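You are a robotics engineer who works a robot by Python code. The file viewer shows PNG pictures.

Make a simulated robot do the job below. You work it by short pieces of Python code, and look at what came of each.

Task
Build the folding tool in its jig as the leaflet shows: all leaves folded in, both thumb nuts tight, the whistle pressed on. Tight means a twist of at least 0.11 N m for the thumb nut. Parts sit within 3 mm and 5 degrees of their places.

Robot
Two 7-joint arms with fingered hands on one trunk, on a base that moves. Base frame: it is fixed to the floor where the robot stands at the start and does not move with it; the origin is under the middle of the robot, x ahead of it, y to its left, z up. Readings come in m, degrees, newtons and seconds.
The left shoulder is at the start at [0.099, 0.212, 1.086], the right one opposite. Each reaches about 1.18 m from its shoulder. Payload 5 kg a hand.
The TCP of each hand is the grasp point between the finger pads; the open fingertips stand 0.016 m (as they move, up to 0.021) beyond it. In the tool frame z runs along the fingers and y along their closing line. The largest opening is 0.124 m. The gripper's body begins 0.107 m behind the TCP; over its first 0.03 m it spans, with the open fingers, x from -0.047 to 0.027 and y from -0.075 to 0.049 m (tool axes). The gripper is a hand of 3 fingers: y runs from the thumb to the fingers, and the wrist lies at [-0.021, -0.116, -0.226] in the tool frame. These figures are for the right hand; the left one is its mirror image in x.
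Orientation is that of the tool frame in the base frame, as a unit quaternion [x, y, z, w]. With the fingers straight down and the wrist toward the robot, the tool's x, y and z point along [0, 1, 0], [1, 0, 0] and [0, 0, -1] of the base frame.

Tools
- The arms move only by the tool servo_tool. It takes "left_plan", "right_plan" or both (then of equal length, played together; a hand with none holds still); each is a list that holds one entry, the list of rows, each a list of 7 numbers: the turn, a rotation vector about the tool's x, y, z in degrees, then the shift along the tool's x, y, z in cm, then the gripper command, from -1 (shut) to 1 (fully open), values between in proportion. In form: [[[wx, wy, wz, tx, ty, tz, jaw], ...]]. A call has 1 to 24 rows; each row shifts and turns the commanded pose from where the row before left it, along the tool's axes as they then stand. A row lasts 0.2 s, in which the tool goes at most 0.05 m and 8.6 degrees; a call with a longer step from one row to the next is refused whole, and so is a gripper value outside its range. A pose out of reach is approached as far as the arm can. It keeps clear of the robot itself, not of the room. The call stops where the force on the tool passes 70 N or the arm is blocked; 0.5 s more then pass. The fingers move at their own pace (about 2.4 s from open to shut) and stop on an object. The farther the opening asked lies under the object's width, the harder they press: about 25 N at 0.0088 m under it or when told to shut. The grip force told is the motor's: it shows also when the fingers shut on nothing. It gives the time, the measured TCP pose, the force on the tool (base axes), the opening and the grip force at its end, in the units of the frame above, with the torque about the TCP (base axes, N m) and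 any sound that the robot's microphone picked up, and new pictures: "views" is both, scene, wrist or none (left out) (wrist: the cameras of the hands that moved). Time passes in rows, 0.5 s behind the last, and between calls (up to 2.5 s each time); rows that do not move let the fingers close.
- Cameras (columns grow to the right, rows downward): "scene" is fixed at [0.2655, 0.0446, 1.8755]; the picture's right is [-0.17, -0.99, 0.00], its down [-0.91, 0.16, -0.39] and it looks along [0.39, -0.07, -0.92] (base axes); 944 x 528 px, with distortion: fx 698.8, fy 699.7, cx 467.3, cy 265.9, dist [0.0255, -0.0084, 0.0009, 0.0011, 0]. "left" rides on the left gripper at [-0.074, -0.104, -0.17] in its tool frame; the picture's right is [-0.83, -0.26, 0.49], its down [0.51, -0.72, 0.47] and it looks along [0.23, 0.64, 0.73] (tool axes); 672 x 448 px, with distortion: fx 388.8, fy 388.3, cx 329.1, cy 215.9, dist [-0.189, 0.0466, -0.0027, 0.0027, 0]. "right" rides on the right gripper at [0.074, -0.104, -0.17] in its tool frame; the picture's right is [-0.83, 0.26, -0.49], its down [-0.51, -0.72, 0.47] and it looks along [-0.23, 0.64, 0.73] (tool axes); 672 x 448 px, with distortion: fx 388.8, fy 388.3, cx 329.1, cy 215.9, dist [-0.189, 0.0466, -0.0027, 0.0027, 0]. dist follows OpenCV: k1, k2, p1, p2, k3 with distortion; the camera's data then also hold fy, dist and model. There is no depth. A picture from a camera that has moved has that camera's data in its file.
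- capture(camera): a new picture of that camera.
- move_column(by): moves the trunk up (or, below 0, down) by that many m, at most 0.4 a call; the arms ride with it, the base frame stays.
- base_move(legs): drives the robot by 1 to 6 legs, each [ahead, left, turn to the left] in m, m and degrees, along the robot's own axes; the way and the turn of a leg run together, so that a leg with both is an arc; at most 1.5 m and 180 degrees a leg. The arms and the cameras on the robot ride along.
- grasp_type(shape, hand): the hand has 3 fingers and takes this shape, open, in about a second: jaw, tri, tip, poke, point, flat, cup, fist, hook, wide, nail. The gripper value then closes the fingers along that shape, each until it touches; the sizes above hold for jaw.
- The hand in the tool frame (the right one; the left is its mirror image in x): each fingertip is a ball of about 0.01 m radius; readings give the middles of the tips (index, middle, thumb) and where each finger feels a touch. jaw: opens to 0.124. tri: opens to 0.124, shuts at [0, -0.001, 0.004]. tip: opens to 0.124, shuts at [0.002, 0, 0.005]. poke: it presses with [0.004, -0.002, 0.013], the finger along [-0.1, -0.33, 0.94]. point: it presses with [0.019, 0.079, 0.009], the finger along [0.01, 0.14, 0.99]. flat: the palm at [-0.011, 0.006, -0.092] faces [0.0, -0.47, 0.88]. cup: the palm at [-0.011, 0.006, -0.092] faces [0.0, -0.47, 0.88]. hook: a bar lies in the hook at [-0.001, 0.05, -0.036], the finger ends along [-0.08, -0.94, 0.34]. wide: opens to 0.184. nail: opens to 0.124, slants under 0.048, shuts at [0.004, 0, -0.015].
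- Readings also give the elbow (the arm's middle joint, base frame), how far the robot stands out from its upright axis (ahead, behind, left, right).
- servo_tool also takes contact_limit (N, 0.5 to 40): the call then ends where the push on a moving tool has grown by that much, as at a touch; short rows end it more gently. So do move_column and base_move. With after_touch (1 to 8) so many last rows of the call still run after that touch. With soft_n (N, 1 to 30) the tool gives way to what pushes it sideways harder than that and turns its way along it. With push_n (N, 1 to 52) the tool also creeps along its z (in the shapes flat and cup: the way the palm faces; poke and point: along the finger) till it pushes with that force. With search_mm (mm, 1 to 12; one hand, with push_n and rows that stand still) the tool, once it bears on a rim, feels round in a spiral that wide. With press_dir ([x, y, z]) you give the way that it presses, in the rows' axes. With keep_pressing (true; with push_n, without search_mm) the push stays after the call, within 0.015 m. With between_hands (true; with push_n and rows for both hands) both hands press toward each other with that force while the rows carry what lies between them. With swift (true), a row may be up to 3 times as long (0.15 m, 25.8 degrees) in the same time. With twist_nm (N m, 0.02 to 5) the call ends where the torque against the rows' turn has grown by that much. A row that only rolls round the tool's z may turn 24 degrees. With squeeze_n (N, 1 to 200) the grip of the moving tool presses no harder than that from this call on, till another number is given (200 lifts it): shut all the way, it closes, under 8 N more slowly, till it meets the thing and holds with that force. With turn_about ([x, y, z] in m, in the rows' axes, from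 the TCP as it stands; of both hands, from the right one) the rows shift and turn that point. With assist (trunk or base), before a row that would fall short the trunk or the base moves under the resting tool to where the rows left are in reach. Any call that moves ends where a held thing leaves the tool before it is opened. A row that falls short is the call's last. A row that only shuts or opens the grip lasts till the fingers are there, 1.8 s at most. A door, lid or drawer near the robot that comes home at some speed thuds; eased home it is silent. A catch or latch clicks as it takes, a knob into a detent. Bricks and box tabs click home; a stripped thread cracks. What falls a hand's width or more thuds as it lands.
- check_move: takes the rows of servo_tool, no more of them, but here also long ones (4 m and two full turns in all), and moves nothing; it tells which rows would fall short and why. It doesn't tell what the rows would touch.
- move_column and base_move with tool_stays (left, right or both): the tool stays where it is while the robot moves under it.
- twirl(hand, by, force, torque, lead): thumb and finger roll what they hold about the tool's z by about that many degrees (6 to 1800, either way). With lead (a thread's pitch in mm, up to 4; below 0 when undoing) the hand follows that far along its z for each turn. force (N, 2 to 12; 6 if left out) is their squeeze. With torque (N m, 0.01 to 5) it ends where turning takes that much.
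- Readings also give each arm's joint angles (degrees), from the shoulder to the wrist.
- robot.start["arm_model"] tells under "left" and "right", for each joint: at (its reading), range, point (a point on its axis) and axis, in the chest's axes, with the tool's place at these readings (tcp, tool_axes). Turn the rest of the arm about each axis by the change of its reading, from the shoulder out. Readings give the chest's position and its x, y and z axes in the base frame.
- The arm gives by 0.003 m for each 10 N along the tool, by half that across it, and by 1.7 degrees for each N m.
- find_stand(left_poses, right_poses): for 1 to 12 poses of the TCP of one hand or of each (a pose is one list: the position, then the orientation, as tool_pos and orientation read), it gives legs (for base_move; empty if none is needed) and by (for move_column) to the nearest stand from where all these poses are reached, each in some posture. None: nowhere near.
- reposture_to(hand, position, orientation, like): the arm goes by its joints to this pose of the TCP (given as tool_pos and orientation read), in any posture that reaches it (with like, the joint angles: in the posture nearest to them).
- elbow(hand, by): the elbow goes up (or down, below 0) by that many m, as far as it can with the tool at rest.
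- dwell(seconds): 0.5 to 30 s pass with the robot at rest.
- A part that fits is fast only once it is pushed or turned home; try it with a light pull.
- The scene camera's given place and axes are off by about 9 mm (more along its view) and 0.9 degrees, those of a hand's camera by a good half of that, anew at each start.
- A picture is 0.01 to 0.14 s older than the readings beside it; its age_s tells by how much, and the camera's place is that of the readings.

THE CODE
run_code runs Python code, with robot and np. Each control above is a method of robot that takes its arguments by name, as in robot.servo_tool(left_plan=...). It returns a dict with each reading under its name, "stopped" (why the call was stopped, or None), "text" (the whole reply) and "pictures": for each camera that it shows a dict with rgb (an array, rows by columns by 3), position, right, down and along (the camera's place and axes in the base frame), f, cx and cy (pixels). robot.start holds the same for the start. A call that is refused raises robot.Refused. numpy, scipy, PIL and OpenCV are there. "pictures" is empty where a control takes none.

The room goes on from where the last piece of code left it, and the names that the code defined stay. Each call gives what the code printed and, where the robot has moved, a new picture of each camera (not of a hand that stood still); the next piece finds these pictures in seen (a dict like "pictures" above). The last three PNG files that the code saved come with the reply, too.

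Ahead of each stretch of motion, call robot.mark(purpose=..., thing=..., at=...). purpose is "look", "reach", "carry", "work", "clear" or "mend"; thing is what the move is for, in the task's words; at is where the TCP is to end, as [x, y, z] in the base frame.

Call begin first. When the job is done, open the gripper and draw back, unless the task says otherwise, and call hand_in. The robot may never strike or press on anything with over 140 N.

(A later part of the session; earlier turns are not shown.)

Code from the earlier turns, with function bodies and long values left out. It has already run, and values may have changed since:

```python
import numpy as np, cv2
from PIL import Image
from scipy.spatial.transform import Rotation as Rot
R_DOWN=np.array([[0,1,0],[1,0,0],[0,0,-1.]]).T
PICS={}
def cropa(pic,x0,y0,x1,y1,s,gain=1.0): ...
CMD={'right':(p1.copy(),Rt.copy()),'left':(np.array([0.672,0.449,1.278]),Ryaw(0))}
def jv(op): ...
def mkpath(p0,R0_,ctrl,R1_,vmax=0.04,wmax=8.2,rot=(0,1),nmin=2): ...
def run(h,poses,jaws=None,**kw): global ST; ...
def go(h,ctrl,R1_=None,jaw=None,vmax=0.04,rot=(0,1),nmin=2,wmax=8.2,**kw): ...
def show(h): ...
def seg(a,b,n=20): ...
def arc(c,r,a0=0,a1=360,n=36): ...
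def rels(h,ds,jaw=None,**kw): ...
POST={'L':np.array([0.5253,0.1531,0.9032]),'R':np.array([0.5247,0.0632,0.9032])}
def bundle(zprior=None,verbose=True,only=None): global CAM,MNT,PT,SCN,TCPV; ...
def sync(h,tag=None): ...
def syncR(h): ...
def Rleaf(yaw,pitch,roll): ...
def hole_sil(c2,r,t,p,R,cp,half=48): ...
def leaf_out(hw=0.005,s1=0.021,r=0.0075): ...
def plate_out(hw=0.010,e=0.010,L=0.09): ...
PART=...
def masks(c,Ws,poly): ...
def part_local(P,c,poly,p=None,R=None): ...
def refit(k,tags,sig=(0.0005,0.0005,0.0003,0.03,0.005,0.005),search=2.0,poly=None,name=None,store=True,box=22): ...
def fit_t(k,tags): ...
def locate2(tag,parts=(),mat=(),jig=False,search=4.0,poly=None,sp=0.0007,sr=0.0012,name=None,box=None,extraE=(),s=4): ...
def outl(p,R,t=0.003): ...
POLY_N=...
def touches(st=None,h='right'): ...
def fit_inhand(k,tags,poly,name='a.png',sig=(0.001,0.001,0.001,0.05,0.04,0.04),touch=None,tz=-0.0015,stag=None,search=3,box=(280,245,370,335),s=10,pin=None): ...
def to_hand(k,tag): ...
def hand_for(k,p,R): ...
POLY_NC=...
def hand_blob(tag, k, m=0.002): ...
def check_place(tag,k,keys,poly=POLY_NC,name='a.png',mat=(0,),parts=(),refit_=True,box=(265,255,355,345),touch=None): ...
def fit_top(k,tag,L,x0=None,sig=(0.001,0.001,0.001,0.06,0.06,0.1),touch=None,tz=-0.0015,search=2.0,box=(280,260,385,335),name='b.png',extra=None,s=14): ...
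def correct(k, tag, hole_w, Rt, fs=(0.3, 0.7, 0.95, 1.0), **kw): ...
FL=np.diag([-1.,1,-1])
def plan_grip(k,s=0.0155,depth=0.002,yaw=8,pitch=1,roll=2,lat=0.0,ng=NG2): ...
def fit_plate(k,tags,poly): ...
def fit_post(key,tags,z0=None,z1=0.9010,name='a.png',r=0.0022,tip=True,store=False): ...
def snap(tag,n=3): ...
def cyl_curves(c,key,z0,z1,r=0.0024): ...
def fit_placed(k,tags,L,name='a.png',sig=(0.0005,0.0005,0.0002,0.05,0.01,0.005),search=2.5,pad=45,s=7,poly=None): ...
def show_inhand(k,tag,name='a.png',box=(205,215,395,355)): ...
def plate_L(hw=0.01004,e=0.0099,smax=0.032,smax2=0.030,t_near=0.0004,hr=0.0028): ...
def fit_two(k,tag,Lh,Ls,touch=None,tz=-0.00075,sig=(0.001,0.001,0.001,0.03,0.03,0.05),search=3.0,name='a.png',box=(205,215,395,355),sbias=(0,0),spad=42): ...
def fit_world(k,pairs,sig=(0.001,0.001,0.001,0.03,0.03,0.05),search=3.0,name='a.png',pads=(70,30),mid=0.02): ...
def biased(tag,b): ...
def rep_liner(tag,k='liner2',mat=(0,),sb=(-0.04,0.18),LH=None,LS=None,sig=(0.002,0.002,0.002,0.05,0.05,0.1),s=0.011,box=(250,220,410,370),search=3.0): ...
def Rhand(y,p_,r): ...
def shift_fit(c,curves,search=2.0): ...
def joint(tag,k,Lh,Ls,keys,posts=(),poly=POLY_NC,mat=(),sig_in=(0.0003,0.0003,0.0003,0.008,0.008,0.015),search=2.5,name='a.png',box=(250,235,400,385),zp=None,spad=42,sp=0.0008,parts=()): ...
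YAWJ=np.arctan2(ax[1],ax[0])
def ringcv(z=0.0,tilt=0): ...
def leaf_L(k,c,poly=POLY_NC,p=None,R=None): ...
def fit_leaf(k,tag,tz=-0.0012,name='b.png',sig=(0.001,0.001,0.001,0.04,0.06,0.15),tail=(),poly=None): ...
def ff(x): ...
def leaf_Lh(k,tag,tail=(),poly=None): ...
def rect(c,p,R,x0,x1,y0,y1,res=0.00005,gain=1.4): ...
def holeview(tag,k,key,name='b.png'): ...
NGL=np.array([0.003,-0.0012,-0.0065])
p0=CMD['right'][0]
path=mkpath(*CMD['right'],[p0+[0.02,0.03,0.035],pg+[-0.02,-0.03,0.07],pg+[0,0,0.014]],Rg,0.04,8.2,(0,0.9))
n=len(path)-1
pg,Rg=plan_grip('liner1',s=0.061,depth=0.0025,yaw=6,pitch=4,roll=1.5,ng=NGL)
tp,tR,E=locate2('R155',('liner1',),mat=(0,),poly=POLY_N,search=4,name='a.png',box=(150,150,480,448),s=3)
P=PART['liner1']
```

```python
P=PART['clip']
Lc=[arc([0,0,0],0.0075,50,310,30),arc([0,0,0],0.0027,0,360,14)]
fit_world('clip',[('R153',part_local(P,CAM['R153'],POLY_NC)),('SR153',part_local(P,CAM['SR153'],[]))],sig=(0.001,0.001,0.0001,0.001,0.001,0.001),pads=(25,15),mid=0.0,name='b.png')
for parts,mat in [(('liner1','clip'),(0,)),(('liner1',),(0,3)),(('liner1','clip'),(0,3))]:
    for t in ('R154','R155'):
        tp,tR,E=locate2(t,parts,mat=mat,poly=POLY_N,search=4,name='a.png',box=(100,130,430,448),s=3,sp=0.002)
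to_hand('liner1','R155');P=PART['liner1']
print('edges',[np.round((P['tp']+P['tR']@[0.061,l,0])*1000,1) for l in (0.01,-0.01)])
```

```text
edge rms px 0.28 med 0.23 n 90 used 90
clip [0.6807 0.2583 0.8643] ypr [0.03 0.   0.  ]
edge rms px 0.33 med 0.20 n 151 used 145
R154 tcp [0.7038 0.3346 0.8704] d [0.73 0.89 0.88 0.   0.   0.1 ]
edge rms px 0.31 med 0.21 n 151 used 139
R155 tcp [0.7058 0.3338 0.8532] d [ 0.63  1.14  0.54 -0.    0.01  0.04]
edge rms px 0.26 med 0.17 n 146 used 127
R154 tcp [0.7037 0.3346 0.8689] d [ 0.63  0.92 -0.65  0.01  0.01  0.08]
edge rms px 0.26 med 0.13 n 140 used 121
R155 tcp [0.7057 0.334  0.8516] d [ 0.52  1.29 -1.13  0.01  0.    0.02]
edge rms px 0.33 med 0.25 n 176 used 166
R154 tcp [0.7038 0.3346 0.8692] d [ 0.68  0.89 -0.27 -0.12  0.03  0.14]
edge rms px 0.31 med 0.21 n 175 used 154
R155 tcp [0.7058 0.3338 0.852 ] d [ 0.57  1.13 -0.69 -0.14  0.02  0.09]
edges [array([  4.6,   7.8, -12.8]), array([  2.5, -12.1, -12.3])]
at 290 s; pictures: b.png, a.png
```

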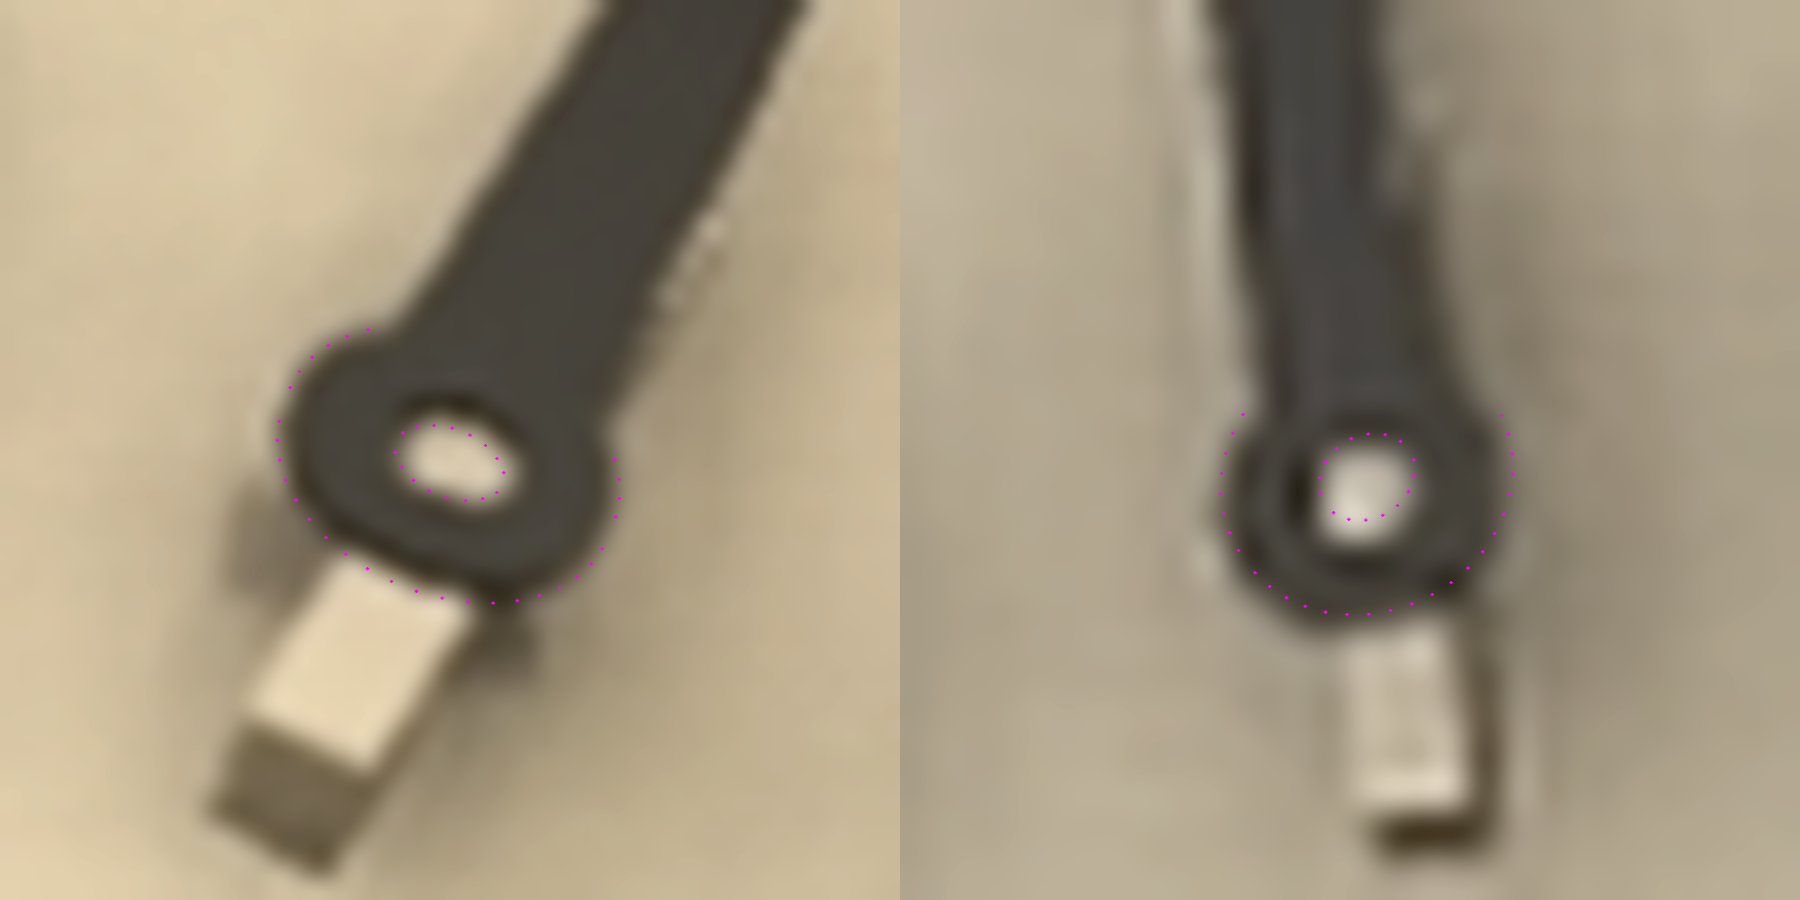

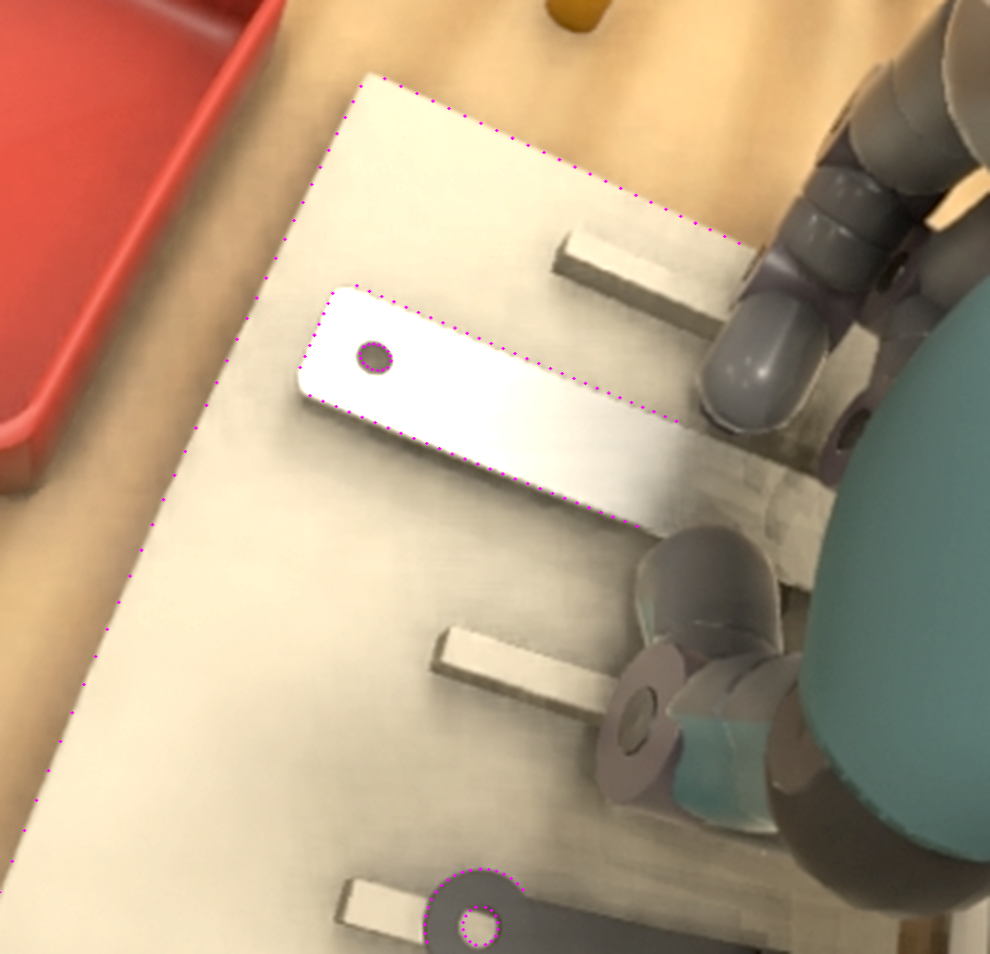

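```python
sync('right');syncR('right')
p0,R0=CMD['right']
go('right',p0+[0.0032,-0.0006,0.0023],Rhand(83.7,2.3,3.8),vmax=0.002,nmin=3,views='none');show('right')
snap('R156')
for parts,mat in [(('liner1','clip'),(0,)),(('liner1',),(0,3)),(('liner1','clip'),(0,3))]:
    tp,tR,E=locate2('R156',parts,mat=mat,poly=POLY_N,search=4,name='a.png',box=(100,130,430,448),s=3,sp=0.001)
to_hand('liner1','R156');P=PART['liner1']
print(P['tp'],np.round(Rot.from_matrix(FL@P['tR']).as_euler('ZYX',degrees=True),2))
print('edges',[np.round((P['tp']+P['tR']@[0.064,l,0])*1000,1) for l in (0.01,-0.01)])
```

```text
t 291.2 right [0.708  0.3317 0.855 ] -cmd mm [-0.4 -0.4  0. ] ypr [83.77  2.17  4.01] F [-1.0, -0.2, -0.3] T [0.02, 0.06, 0.0] open 0.0217 grip 0.0
   q [117.8, 5.2, -97.3, 58.6, 115.2, -54.6, -38.2] elbow [0.4411, -0.1075, 1.1457] tips [[0.005, 0.0201, -0.0136], [-0.0133, -0.0048, -0.0576], [0.0029, -0.0221, -0.0167]]
    ["right joints allow a turn about the tool's z of: [160.0, -40.0]"]
edge rms px 0.31 med 0.19 n 158 used 144
R156 tcp [0.709  0.3325 0.8556] d [ 1.01  0.81  0.65 -0.01  0.02  0.07]
edge rms px 0.25 med 0.11 n 146 used 125
R156 tcp [0.7088 0.3326 0.8541] d [ 0.85  0.91 -0.91  0.    0.01  0.04]
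edge rms px 0.32 med 0.23 n 183 used 168
R156 tcp [0.7089 0.3325 0.8546] d [ 0.91  0.78 -0.42 -0.16  0.03  0.12]
[ 0.0673 -0.0073 -0.0052] [ 5.79 -4.24  1.89]
edges [array([  4.8,   9.1, -10.3]), array([  2.8, -10.8,  -9.6])]
at 291 s; pictures: scene, right, a.png
```

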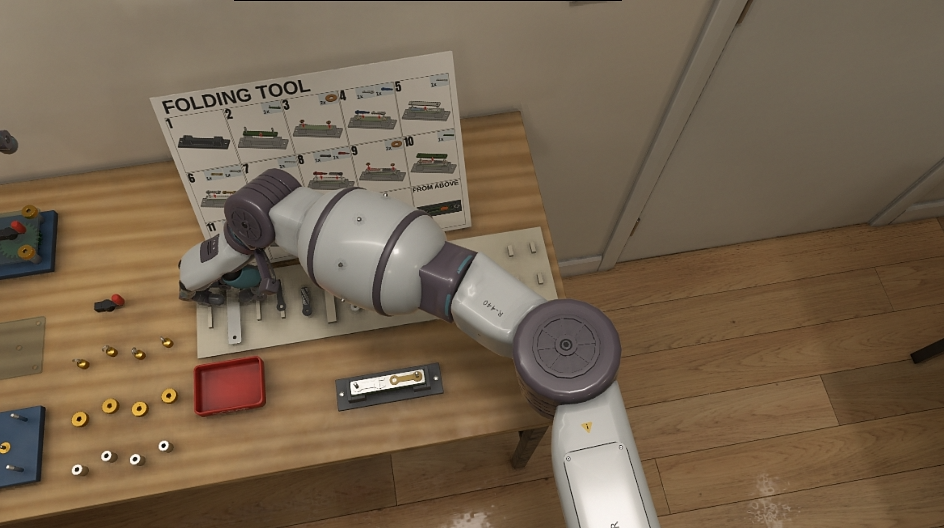

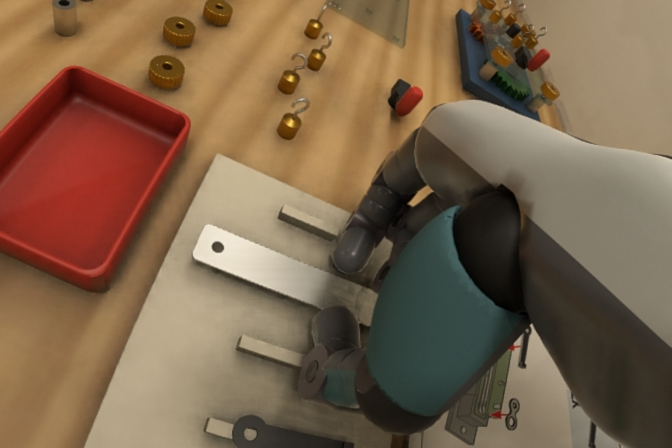

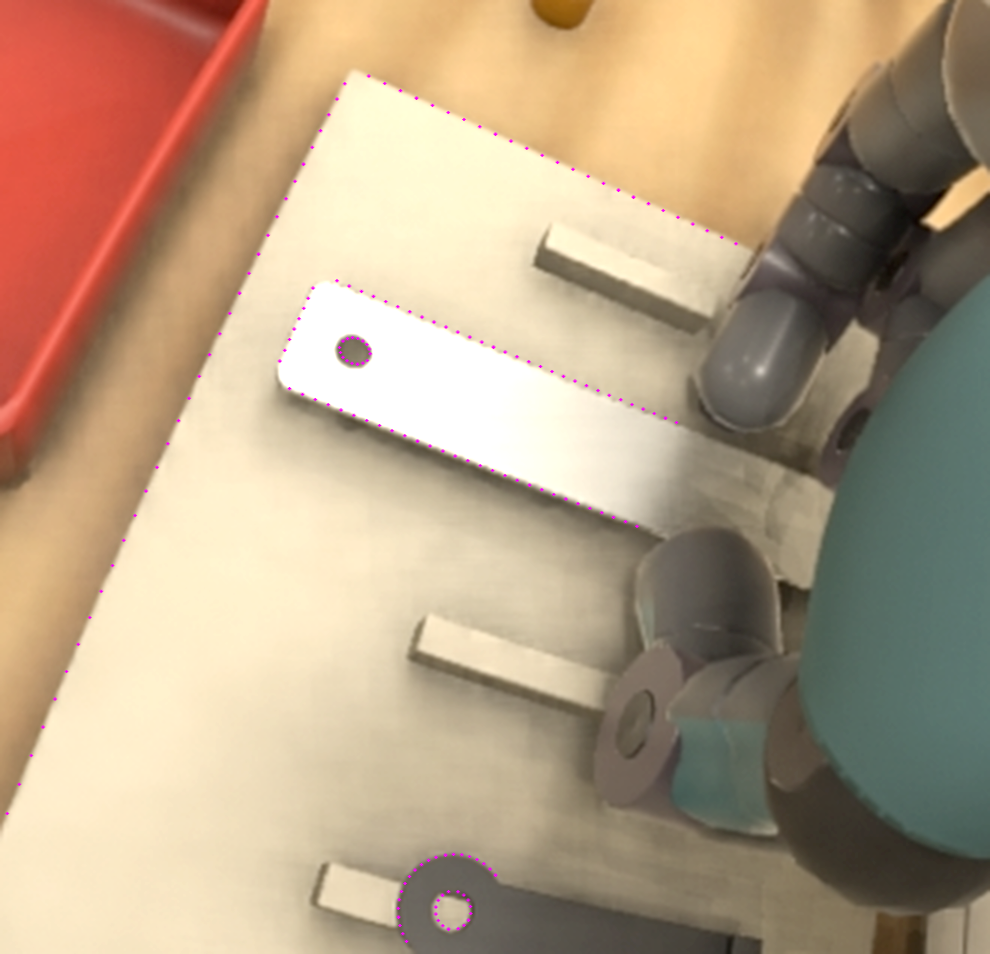

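```python
rels('right',[(0,0,0)],-1.0,squeeze_n=6,views='none');show('right')
snap('R157')
TCPV['R157']=TCPV['R156']
tp,tR,E=locate2('R157',('clip',),mat=(0,3),poly=POLY_NC,search=3,sp=0.001)
hw=0.0099
Lh1=[seg([-0.006,-hw,0],[0.046,-hw,0],26),seg([0.056,hw,0],[-0.006,hw,0],30),seg([-0.01,0.006,0],[-0.01,-0.006,0],8),arc([0,0,0],0.0027,0,360,14)]
T=touches();print(T)
fit_two('liner1','R157',Lh1,None,sig=(0.001,0.001,0.001,0.03,0.05,0.1),box=(180,200,400,350))
P=PART['liner1'];print('edges',[np.round((P['tp']+P['tR']@[0.064,l,0])*1000,1) for l in (0.01,-0.01)])
Image.fromarray(np.hstack([cropa(PICS[t],280,220,400,340,7,1.3) for t in ('R156','R157')])).save('b.png')
```

```text
t 292.5 right [0.709  0.3321 0.8563] -cmd mm [0.6 0.  1.3] ypr [83.65  2.17  3.9 ] F [0.5, 1.0, 3.2] T [0.0, 0.04, -0.01] open 0.0112 grip 5.5
   q [117.8, 5.2, -97.2, 58.6, 115.2, -54.7, -38.2] elbow [0.4411, -0.1075, 1.1457] tips [[0.0052, 0.0149, -0.014], [-0.013, -0.005, -0.0642], [0.003, -0.017, -0.0171]]
    ['left_mean force: [0.12, -0.21, -0.11]', 'right_mean force: [-0.09, 0.07, 0.5]', 'right_touch: [[0.0045, 0.0096, -0.0082], -, [0.0049, -0.0105, -0.0076]]', "right joints allow a turn about the tool's z of: [160.0, -40.0]"]
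edge rms px 0.26 med 0.17 n 101 used 98
R157 tcp [0.7087 0.3329 0.856 ] d [-0.26  0.84 -0.32 -0.18  0.06  0.19]
[array([ 0.0045,  0.0096, -0.0082]), None, array([ 0.0049, -0.0105, -0.0076])]
edge rms px 0.20 med 0.13 n 78 used 77
liner1 hole in tool [ 0.0671 -0.0065 -0.0049] ypr [ 3.55 -4.24 -0.97]
edges [array([ 4. ,  7.5, -9.4]), array([  2.8, -12.5,  -9.8])]
at 292 s; pictures: scene, right, a.png, b.png
```

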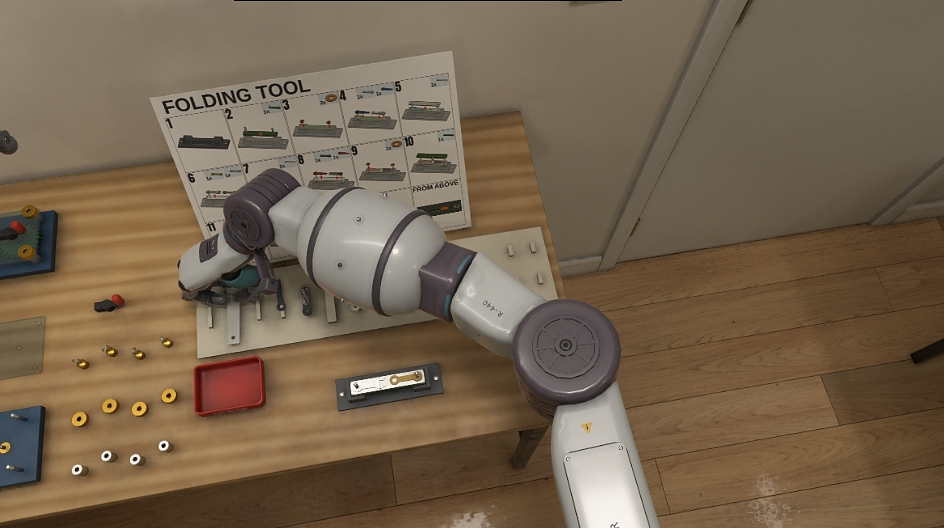

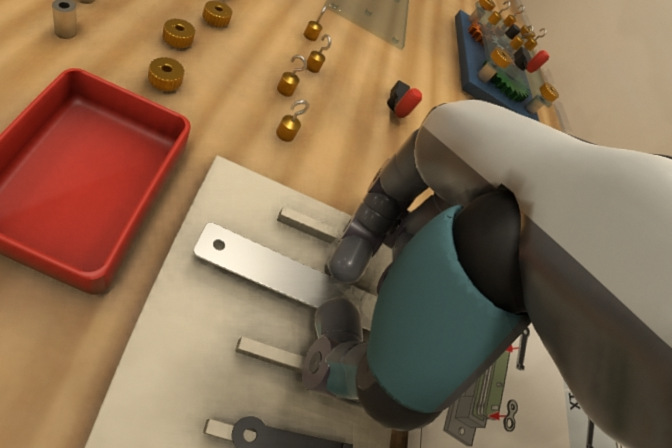

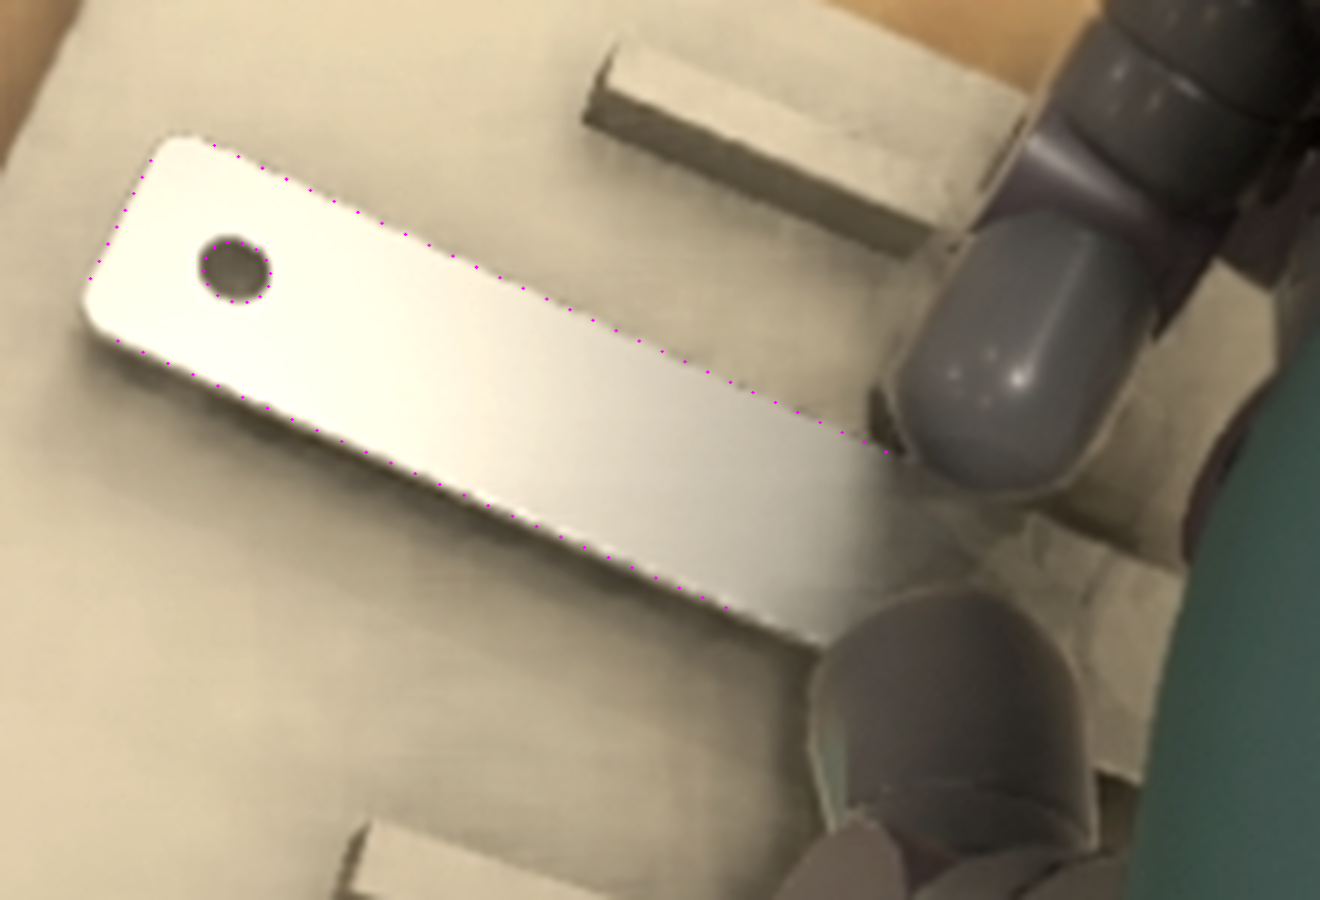

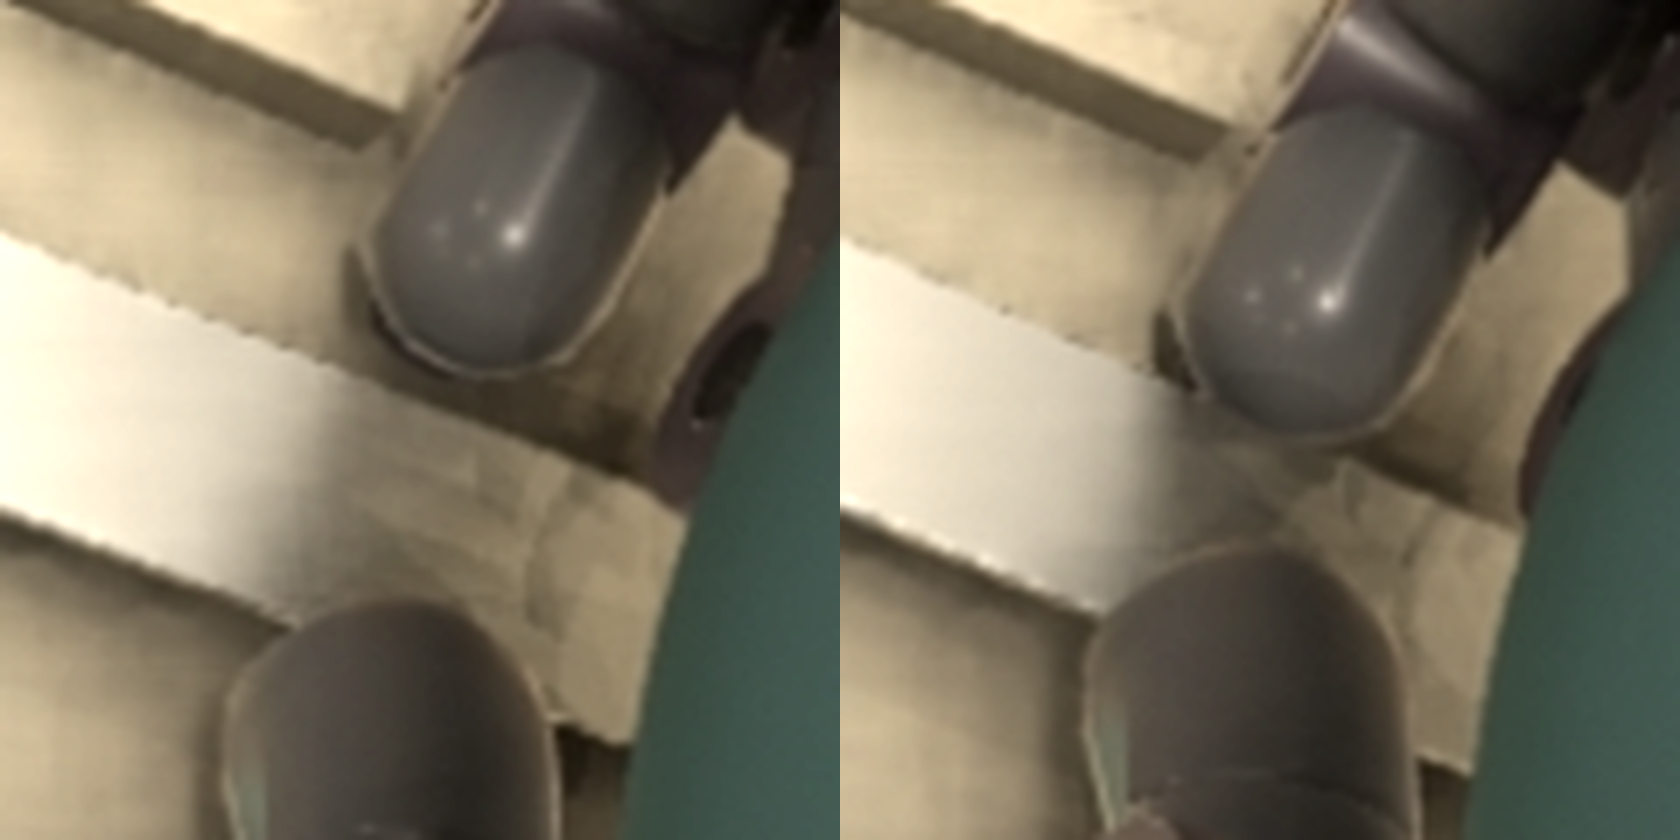

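```python
pp,Rp=hand_for('liner1',np.r_[POST['R'][:2],0.8862],Rleaf(YAWJ,0,0))
robot.mark(purpose='carry',thing='liner',at=[float(v) for v in pp])
rels('right',[(0,0,0.002),(0,0,0.005),(0,0,0.008),(0,0,0.010)],views='none');show('right')
snap('R158')
tp,tR,E=locate2('R158',('clip',),mat=(0,3),poly=POLY_NC+[hand_blob('R158','liner1')],search=3,sp=0.001)
T=touches();print(T)
fit_two('liner1','R158',Lh1,None,sig=(0.002,0.002,0.002,0.05,0.1,0.1),box=(180,200,400,350),search=5)
P=PART['liner1'];print('edges',[np.round((P['tp']+P['tR']@[0.064,l,0])*1000,1) for l in (0.01,-0.01)])
Image.fromarray(np.hstack([cropa(PICS[t],280,220,400,340,7,1.3) for t in ('R157','R158')])).save('b.png')
```

```text
t 293.8 right [0.709  0.3319 0.8656] -cmd mm [ 0.6 -0.2  0.6] ypr [83.65  2.17  3.9 ] F [-0.4, 0.1, -0.5] T [-0.01, -0.03, -0.02] open 0.0107 grip 5.3
   q [118.9, 5.3, -98.1, 58.8, 116.5, -54.6, -38.2] elbow [0.4474, -0.1087, 1.1528] tips [[0.0062, 0.014, -0.0135], [-0.0131, -0.004, -0.0673], [0.003, -0.017, -0.0171]]
    ['right_touch: [[0.0022, 0.0092, -0.0071], -, [0.0055, -0.0108, -0.0069]]', "right joints allow a turn about the tool's z of: [160.0, -40.0]"]
edge rms px 0.27 med 0.17 n 101 used 98
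R158 tcp [0.7095 0.3324 0.8654] d [ 0.45  0.48 -0.22 -0.17  0.06  0.19]
[array([ 0.0022,  0.0092, -0.0071]), None, array([ 0.0055, -0.0108, -0.0069])]
edge rms px 0.22 med 0.15 n 78 used 78
liner1 hole in tool [ 0.0672 -0.0075 -0.0042] ypr [ 4.59 -3.83  0.4 ]
edges [array([ 4.4,  7.6, -8.6]), array([  2.8, -12.3,  -8.4])]
at 294 s; pictures: scene, right, a.png, b.png
```

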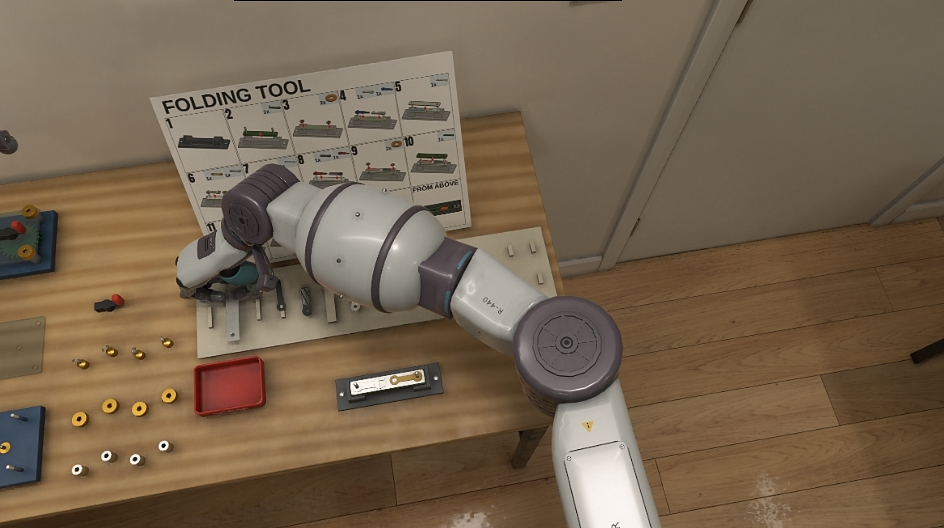

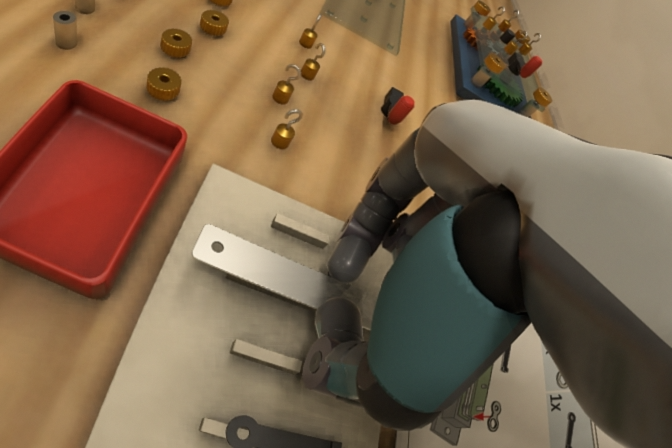

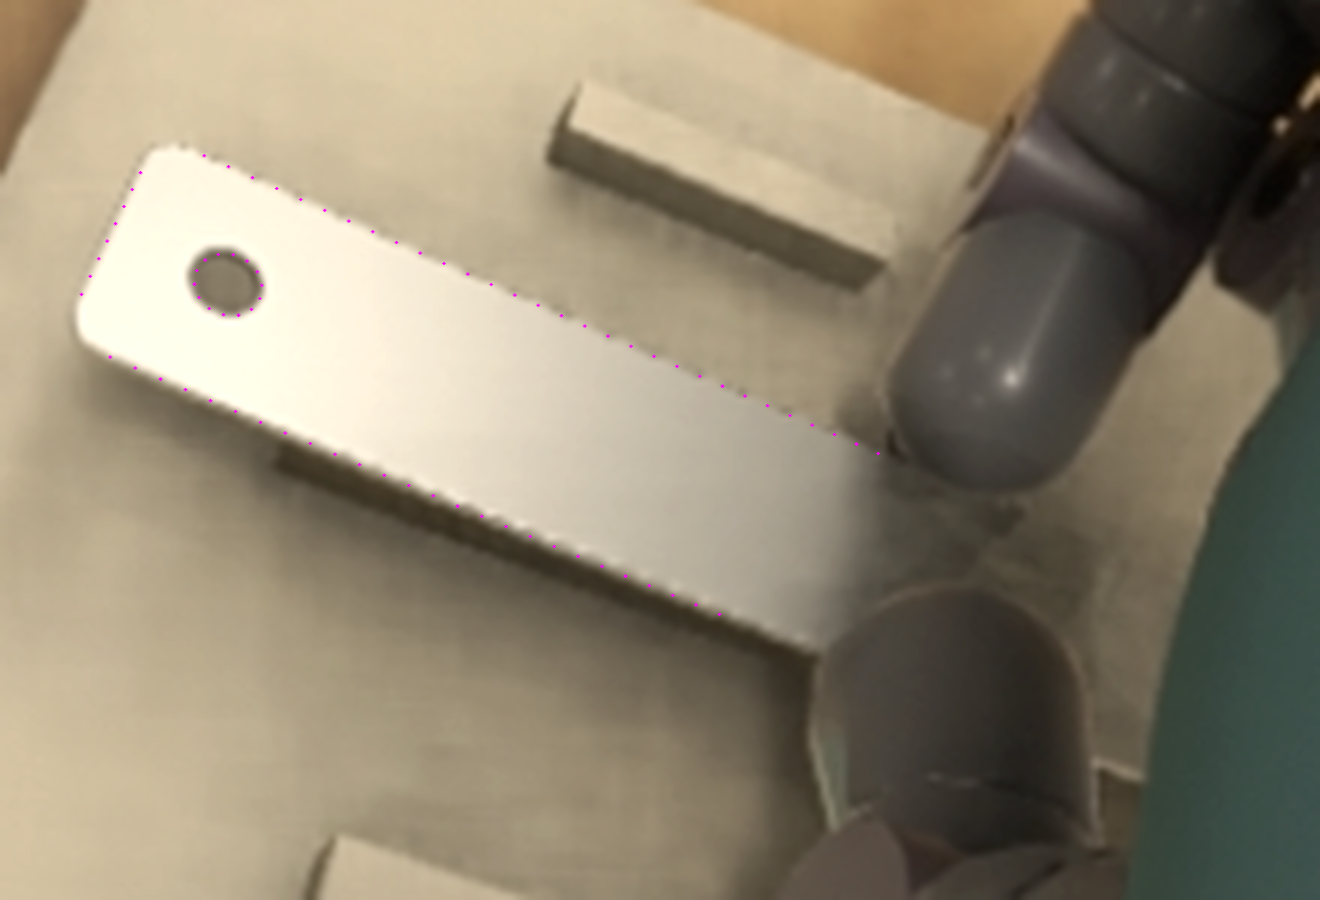

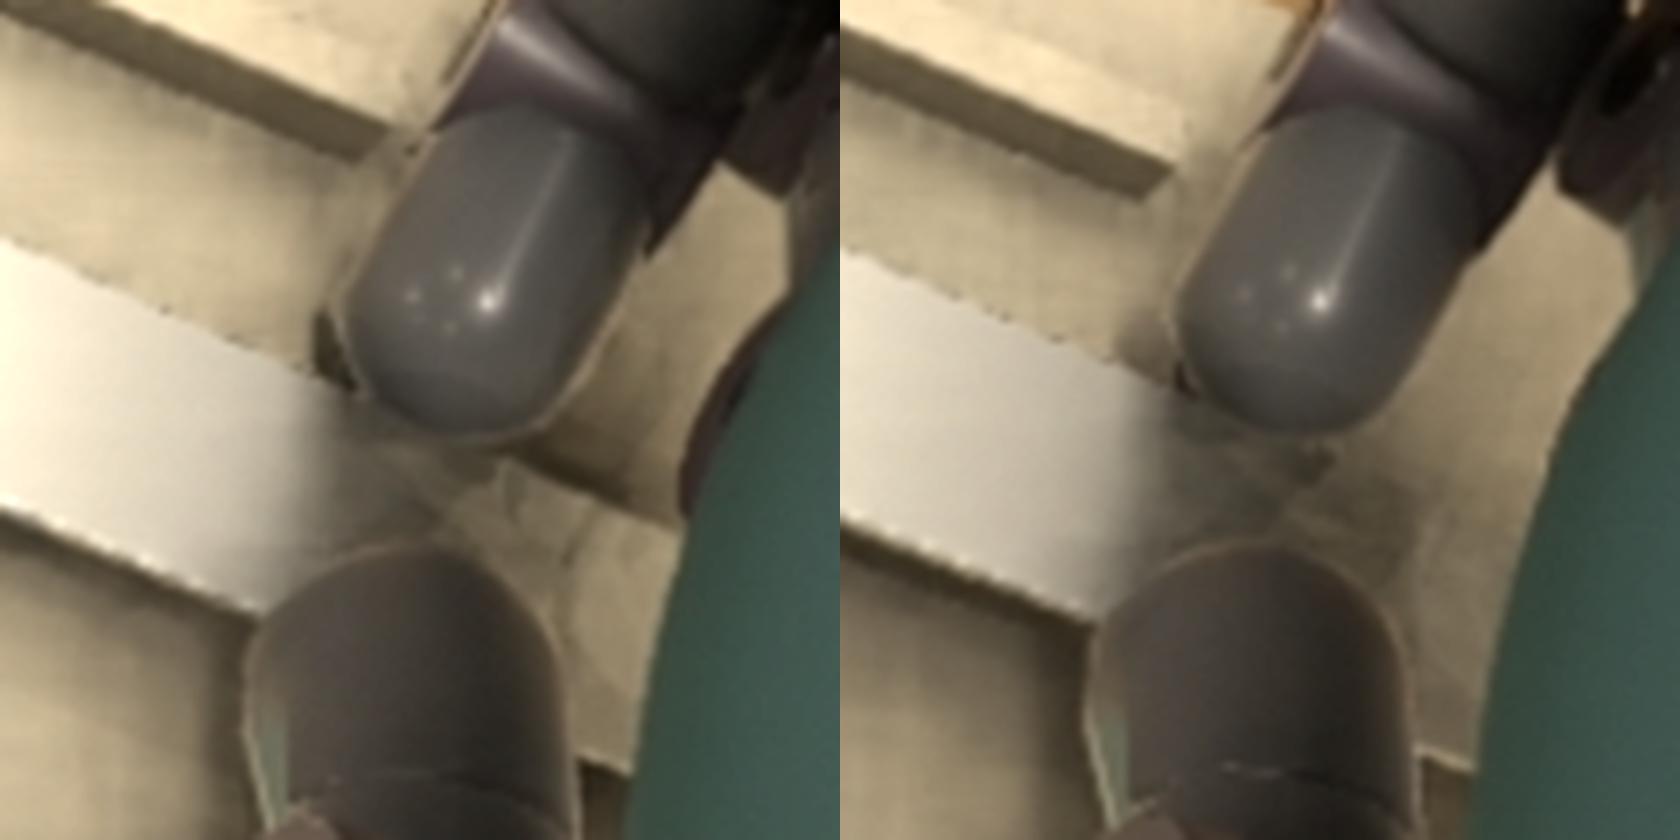

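```python
Ls1=[seg([-0.006,-hw,0],[0.030,-hw,0],12),seg([0.030,hw,0],[-0.006,hw,0],12),seg([-0.01,0.006,0],[-0.01,-0.006,0],6),arc([0,0,0],0.0027,0,360,10)]
fit_two('liner1','R158',Lh1,Ls1,sig=(0.002,0.002,0.002,0.05,0.1,0.1),box=(180,200,400,350),search=2.5,sbias=(0,0))
P=PART['liner1'];print('edges',[np.round((P['tp']+P['tR']@[0.064,l,0])*1000,1) for l in (0.01,-0.01)])
a=PICS['R158']['rgb'].astype(float);b=robot.capture(camera='right')['pictures']['right']['rgb'].astype(float)
print(np.abs(a-b)[220:320,190:330].mean())
```

```text
edge rms px 0.23 med 0.19 n 118 used 116
liner1 hole in tool [ 0.0672 -0.0071 -0.0035] ypr [ 4.8  -3.3   0.91]
edges [array([ 4.4,  8.3, -7.4]), array([  2.7, -11.7,  -7. ])]
13.366214285714285
at 294 s; pictures: none, as the robot has not moved
```

```python
snap('R159')
Image.fromarray(np.hstack([cropa(PICS[t],180,200,400,350,4,1.2) for t in ('R158','R159')])).save('b.png')
im=Image.open('a.png');im.resize((im.width*8//10,im.height*8//10)).save('a.png')
print(np.abs(PICS['R158']['rgb'].astype(float)-PICS['R159']['rgb'])[220:320,190:330].mean())
```

```text
1.5305238095238096
at 294 s; pictures: b.png, a.png
```

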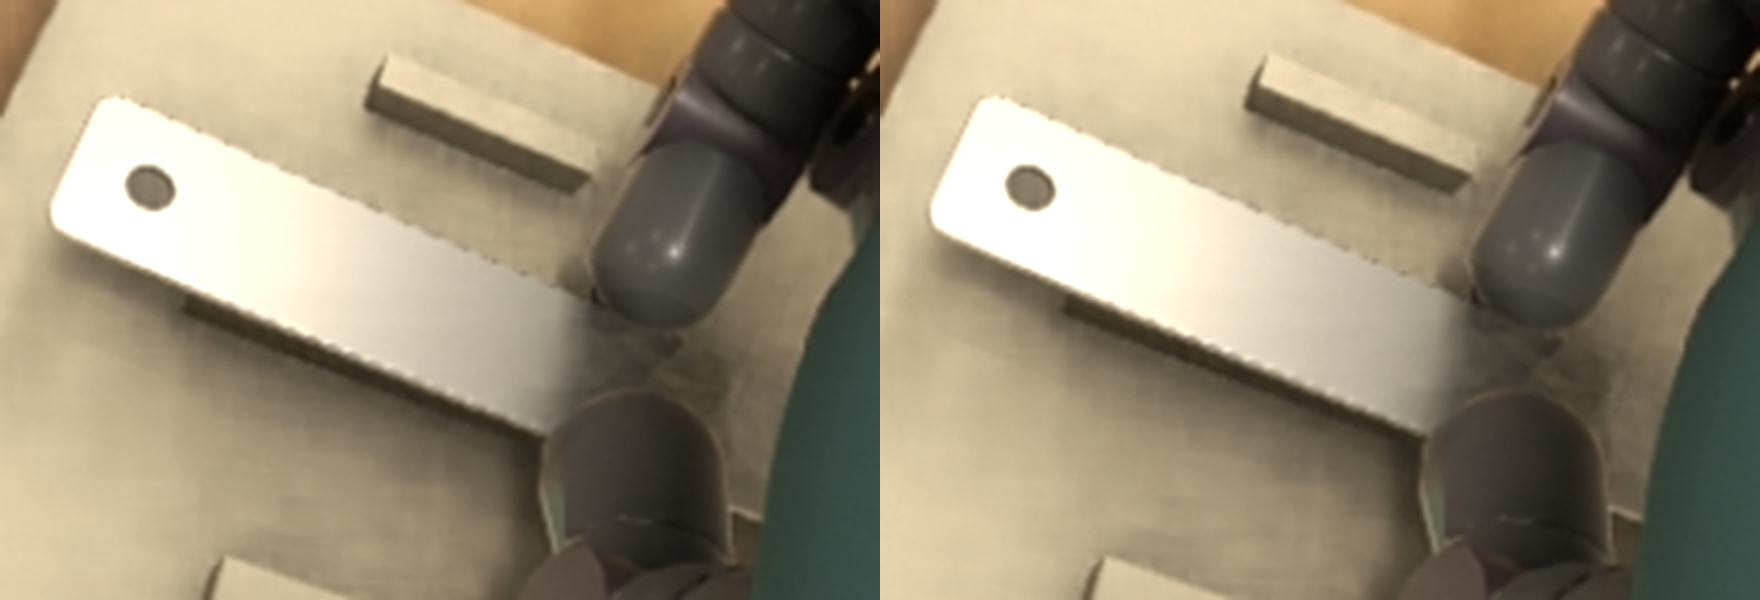

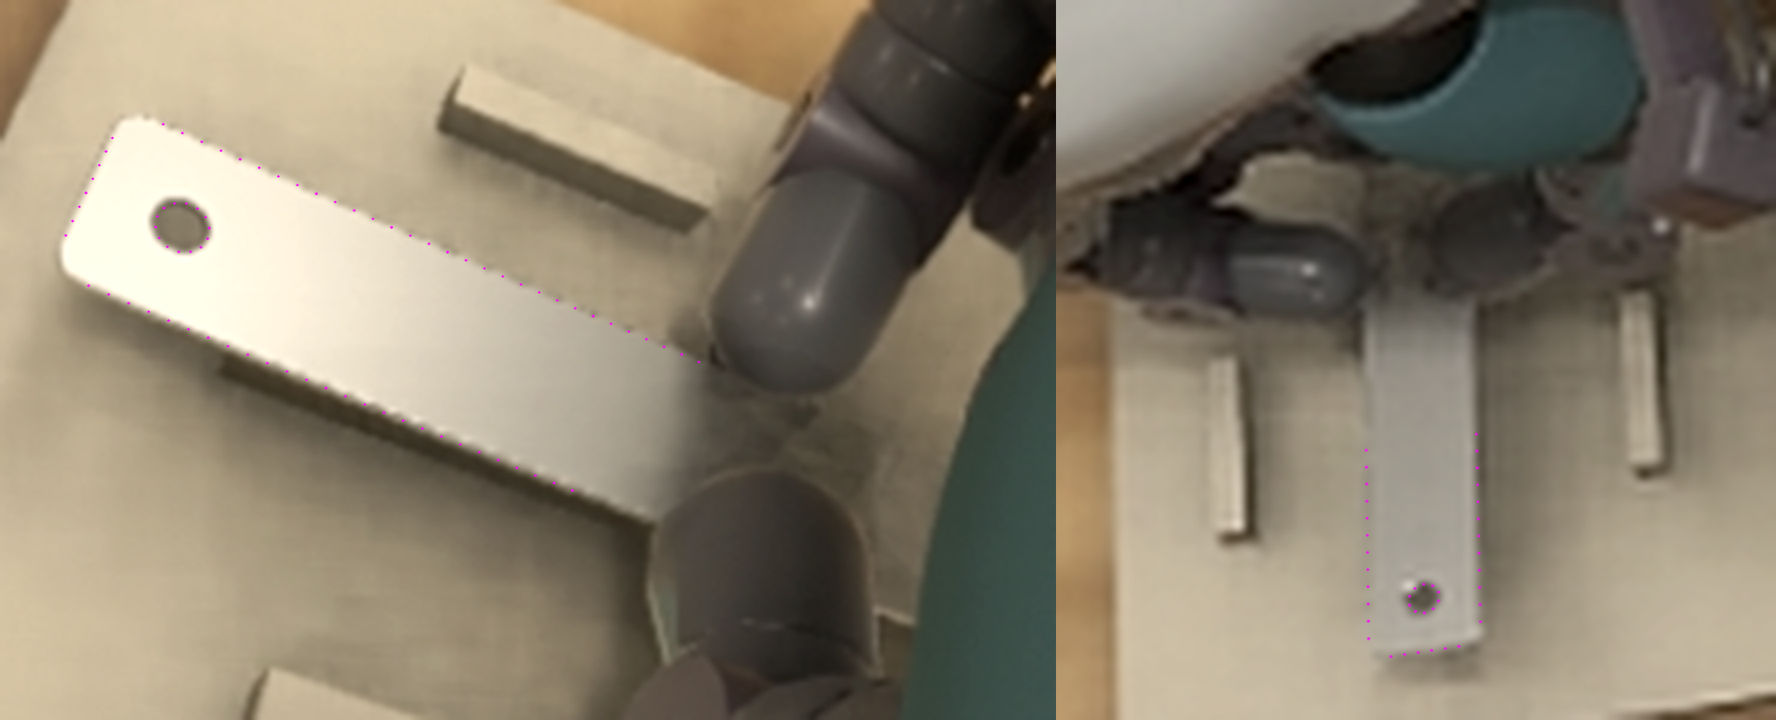

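```python
ph,Rh=hand_for('liner1',np.r_[POST['R'][:2],0.912],Rleaf(YAWJ,0,0))
sync('right');syncR('right');p0=CMD['right'][0]
path=mkpath(*CMD['right'],[p0+[0,0,0.06],ph+[0.02,0.03,0.05],ph],Rh,0.026,6.5,(0.08,0.92))
print(len(path),ph)
run('right',path,views='none');show('right')
snap('R160');print(touches())
tp,tR,E=locate2('R160',(),mat=(),jig=True,poly=POLY_NC+[hand_blob('R160','liner1')],search=4.5)
show_inhand('liner1','R160',box=(180,210,390,360))
im=Image.open('a.png');im.resize((im.width*8//10,im.height*8//10)).save('a.png')
```

```text
21 [0.5246 0.1304 0.9046]
t 298.2 right [0.5228 0.1309 0.9049] -cmd mm [-1.8  0.5  0.3] ypr [175.17   1.04   3.61] F [-0.5, 0.3, -0.8] T [-0.01, 0.04, -0.01] open 0.0106 grip 4.9
   q [118.6, 20.3, -92.2, 86.3, 121.0, -101.1, -105.4] elbow [0.4275, -0.2304, 1.1584] tips [[0.0062, 0.014, -0.0135], [-0.0131, -0.004, -0.0673], [0.0046, -0.0175, -0.0172]]
    ['right_touch: [[0.0031, 0.0079, -0.0067], -, [0.0077, -0.0114, -0.0068]]', "right joints allow a turn about the tool's z of: [260.0, -80.0]"]
[array([ 0.0031,  0.0079, -0.0067]), None, array([ 0.0077, -0.0114, -0.0068])]
edge rms px 0.13 med 0.09 n 96 used 78
R160 tcp [0.5222 0.1307 0.905 ] d [-0.6  -0.17  0.12 -0.01  0.    0.03]
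at 298 s; pictures: scene, right, a.png
```

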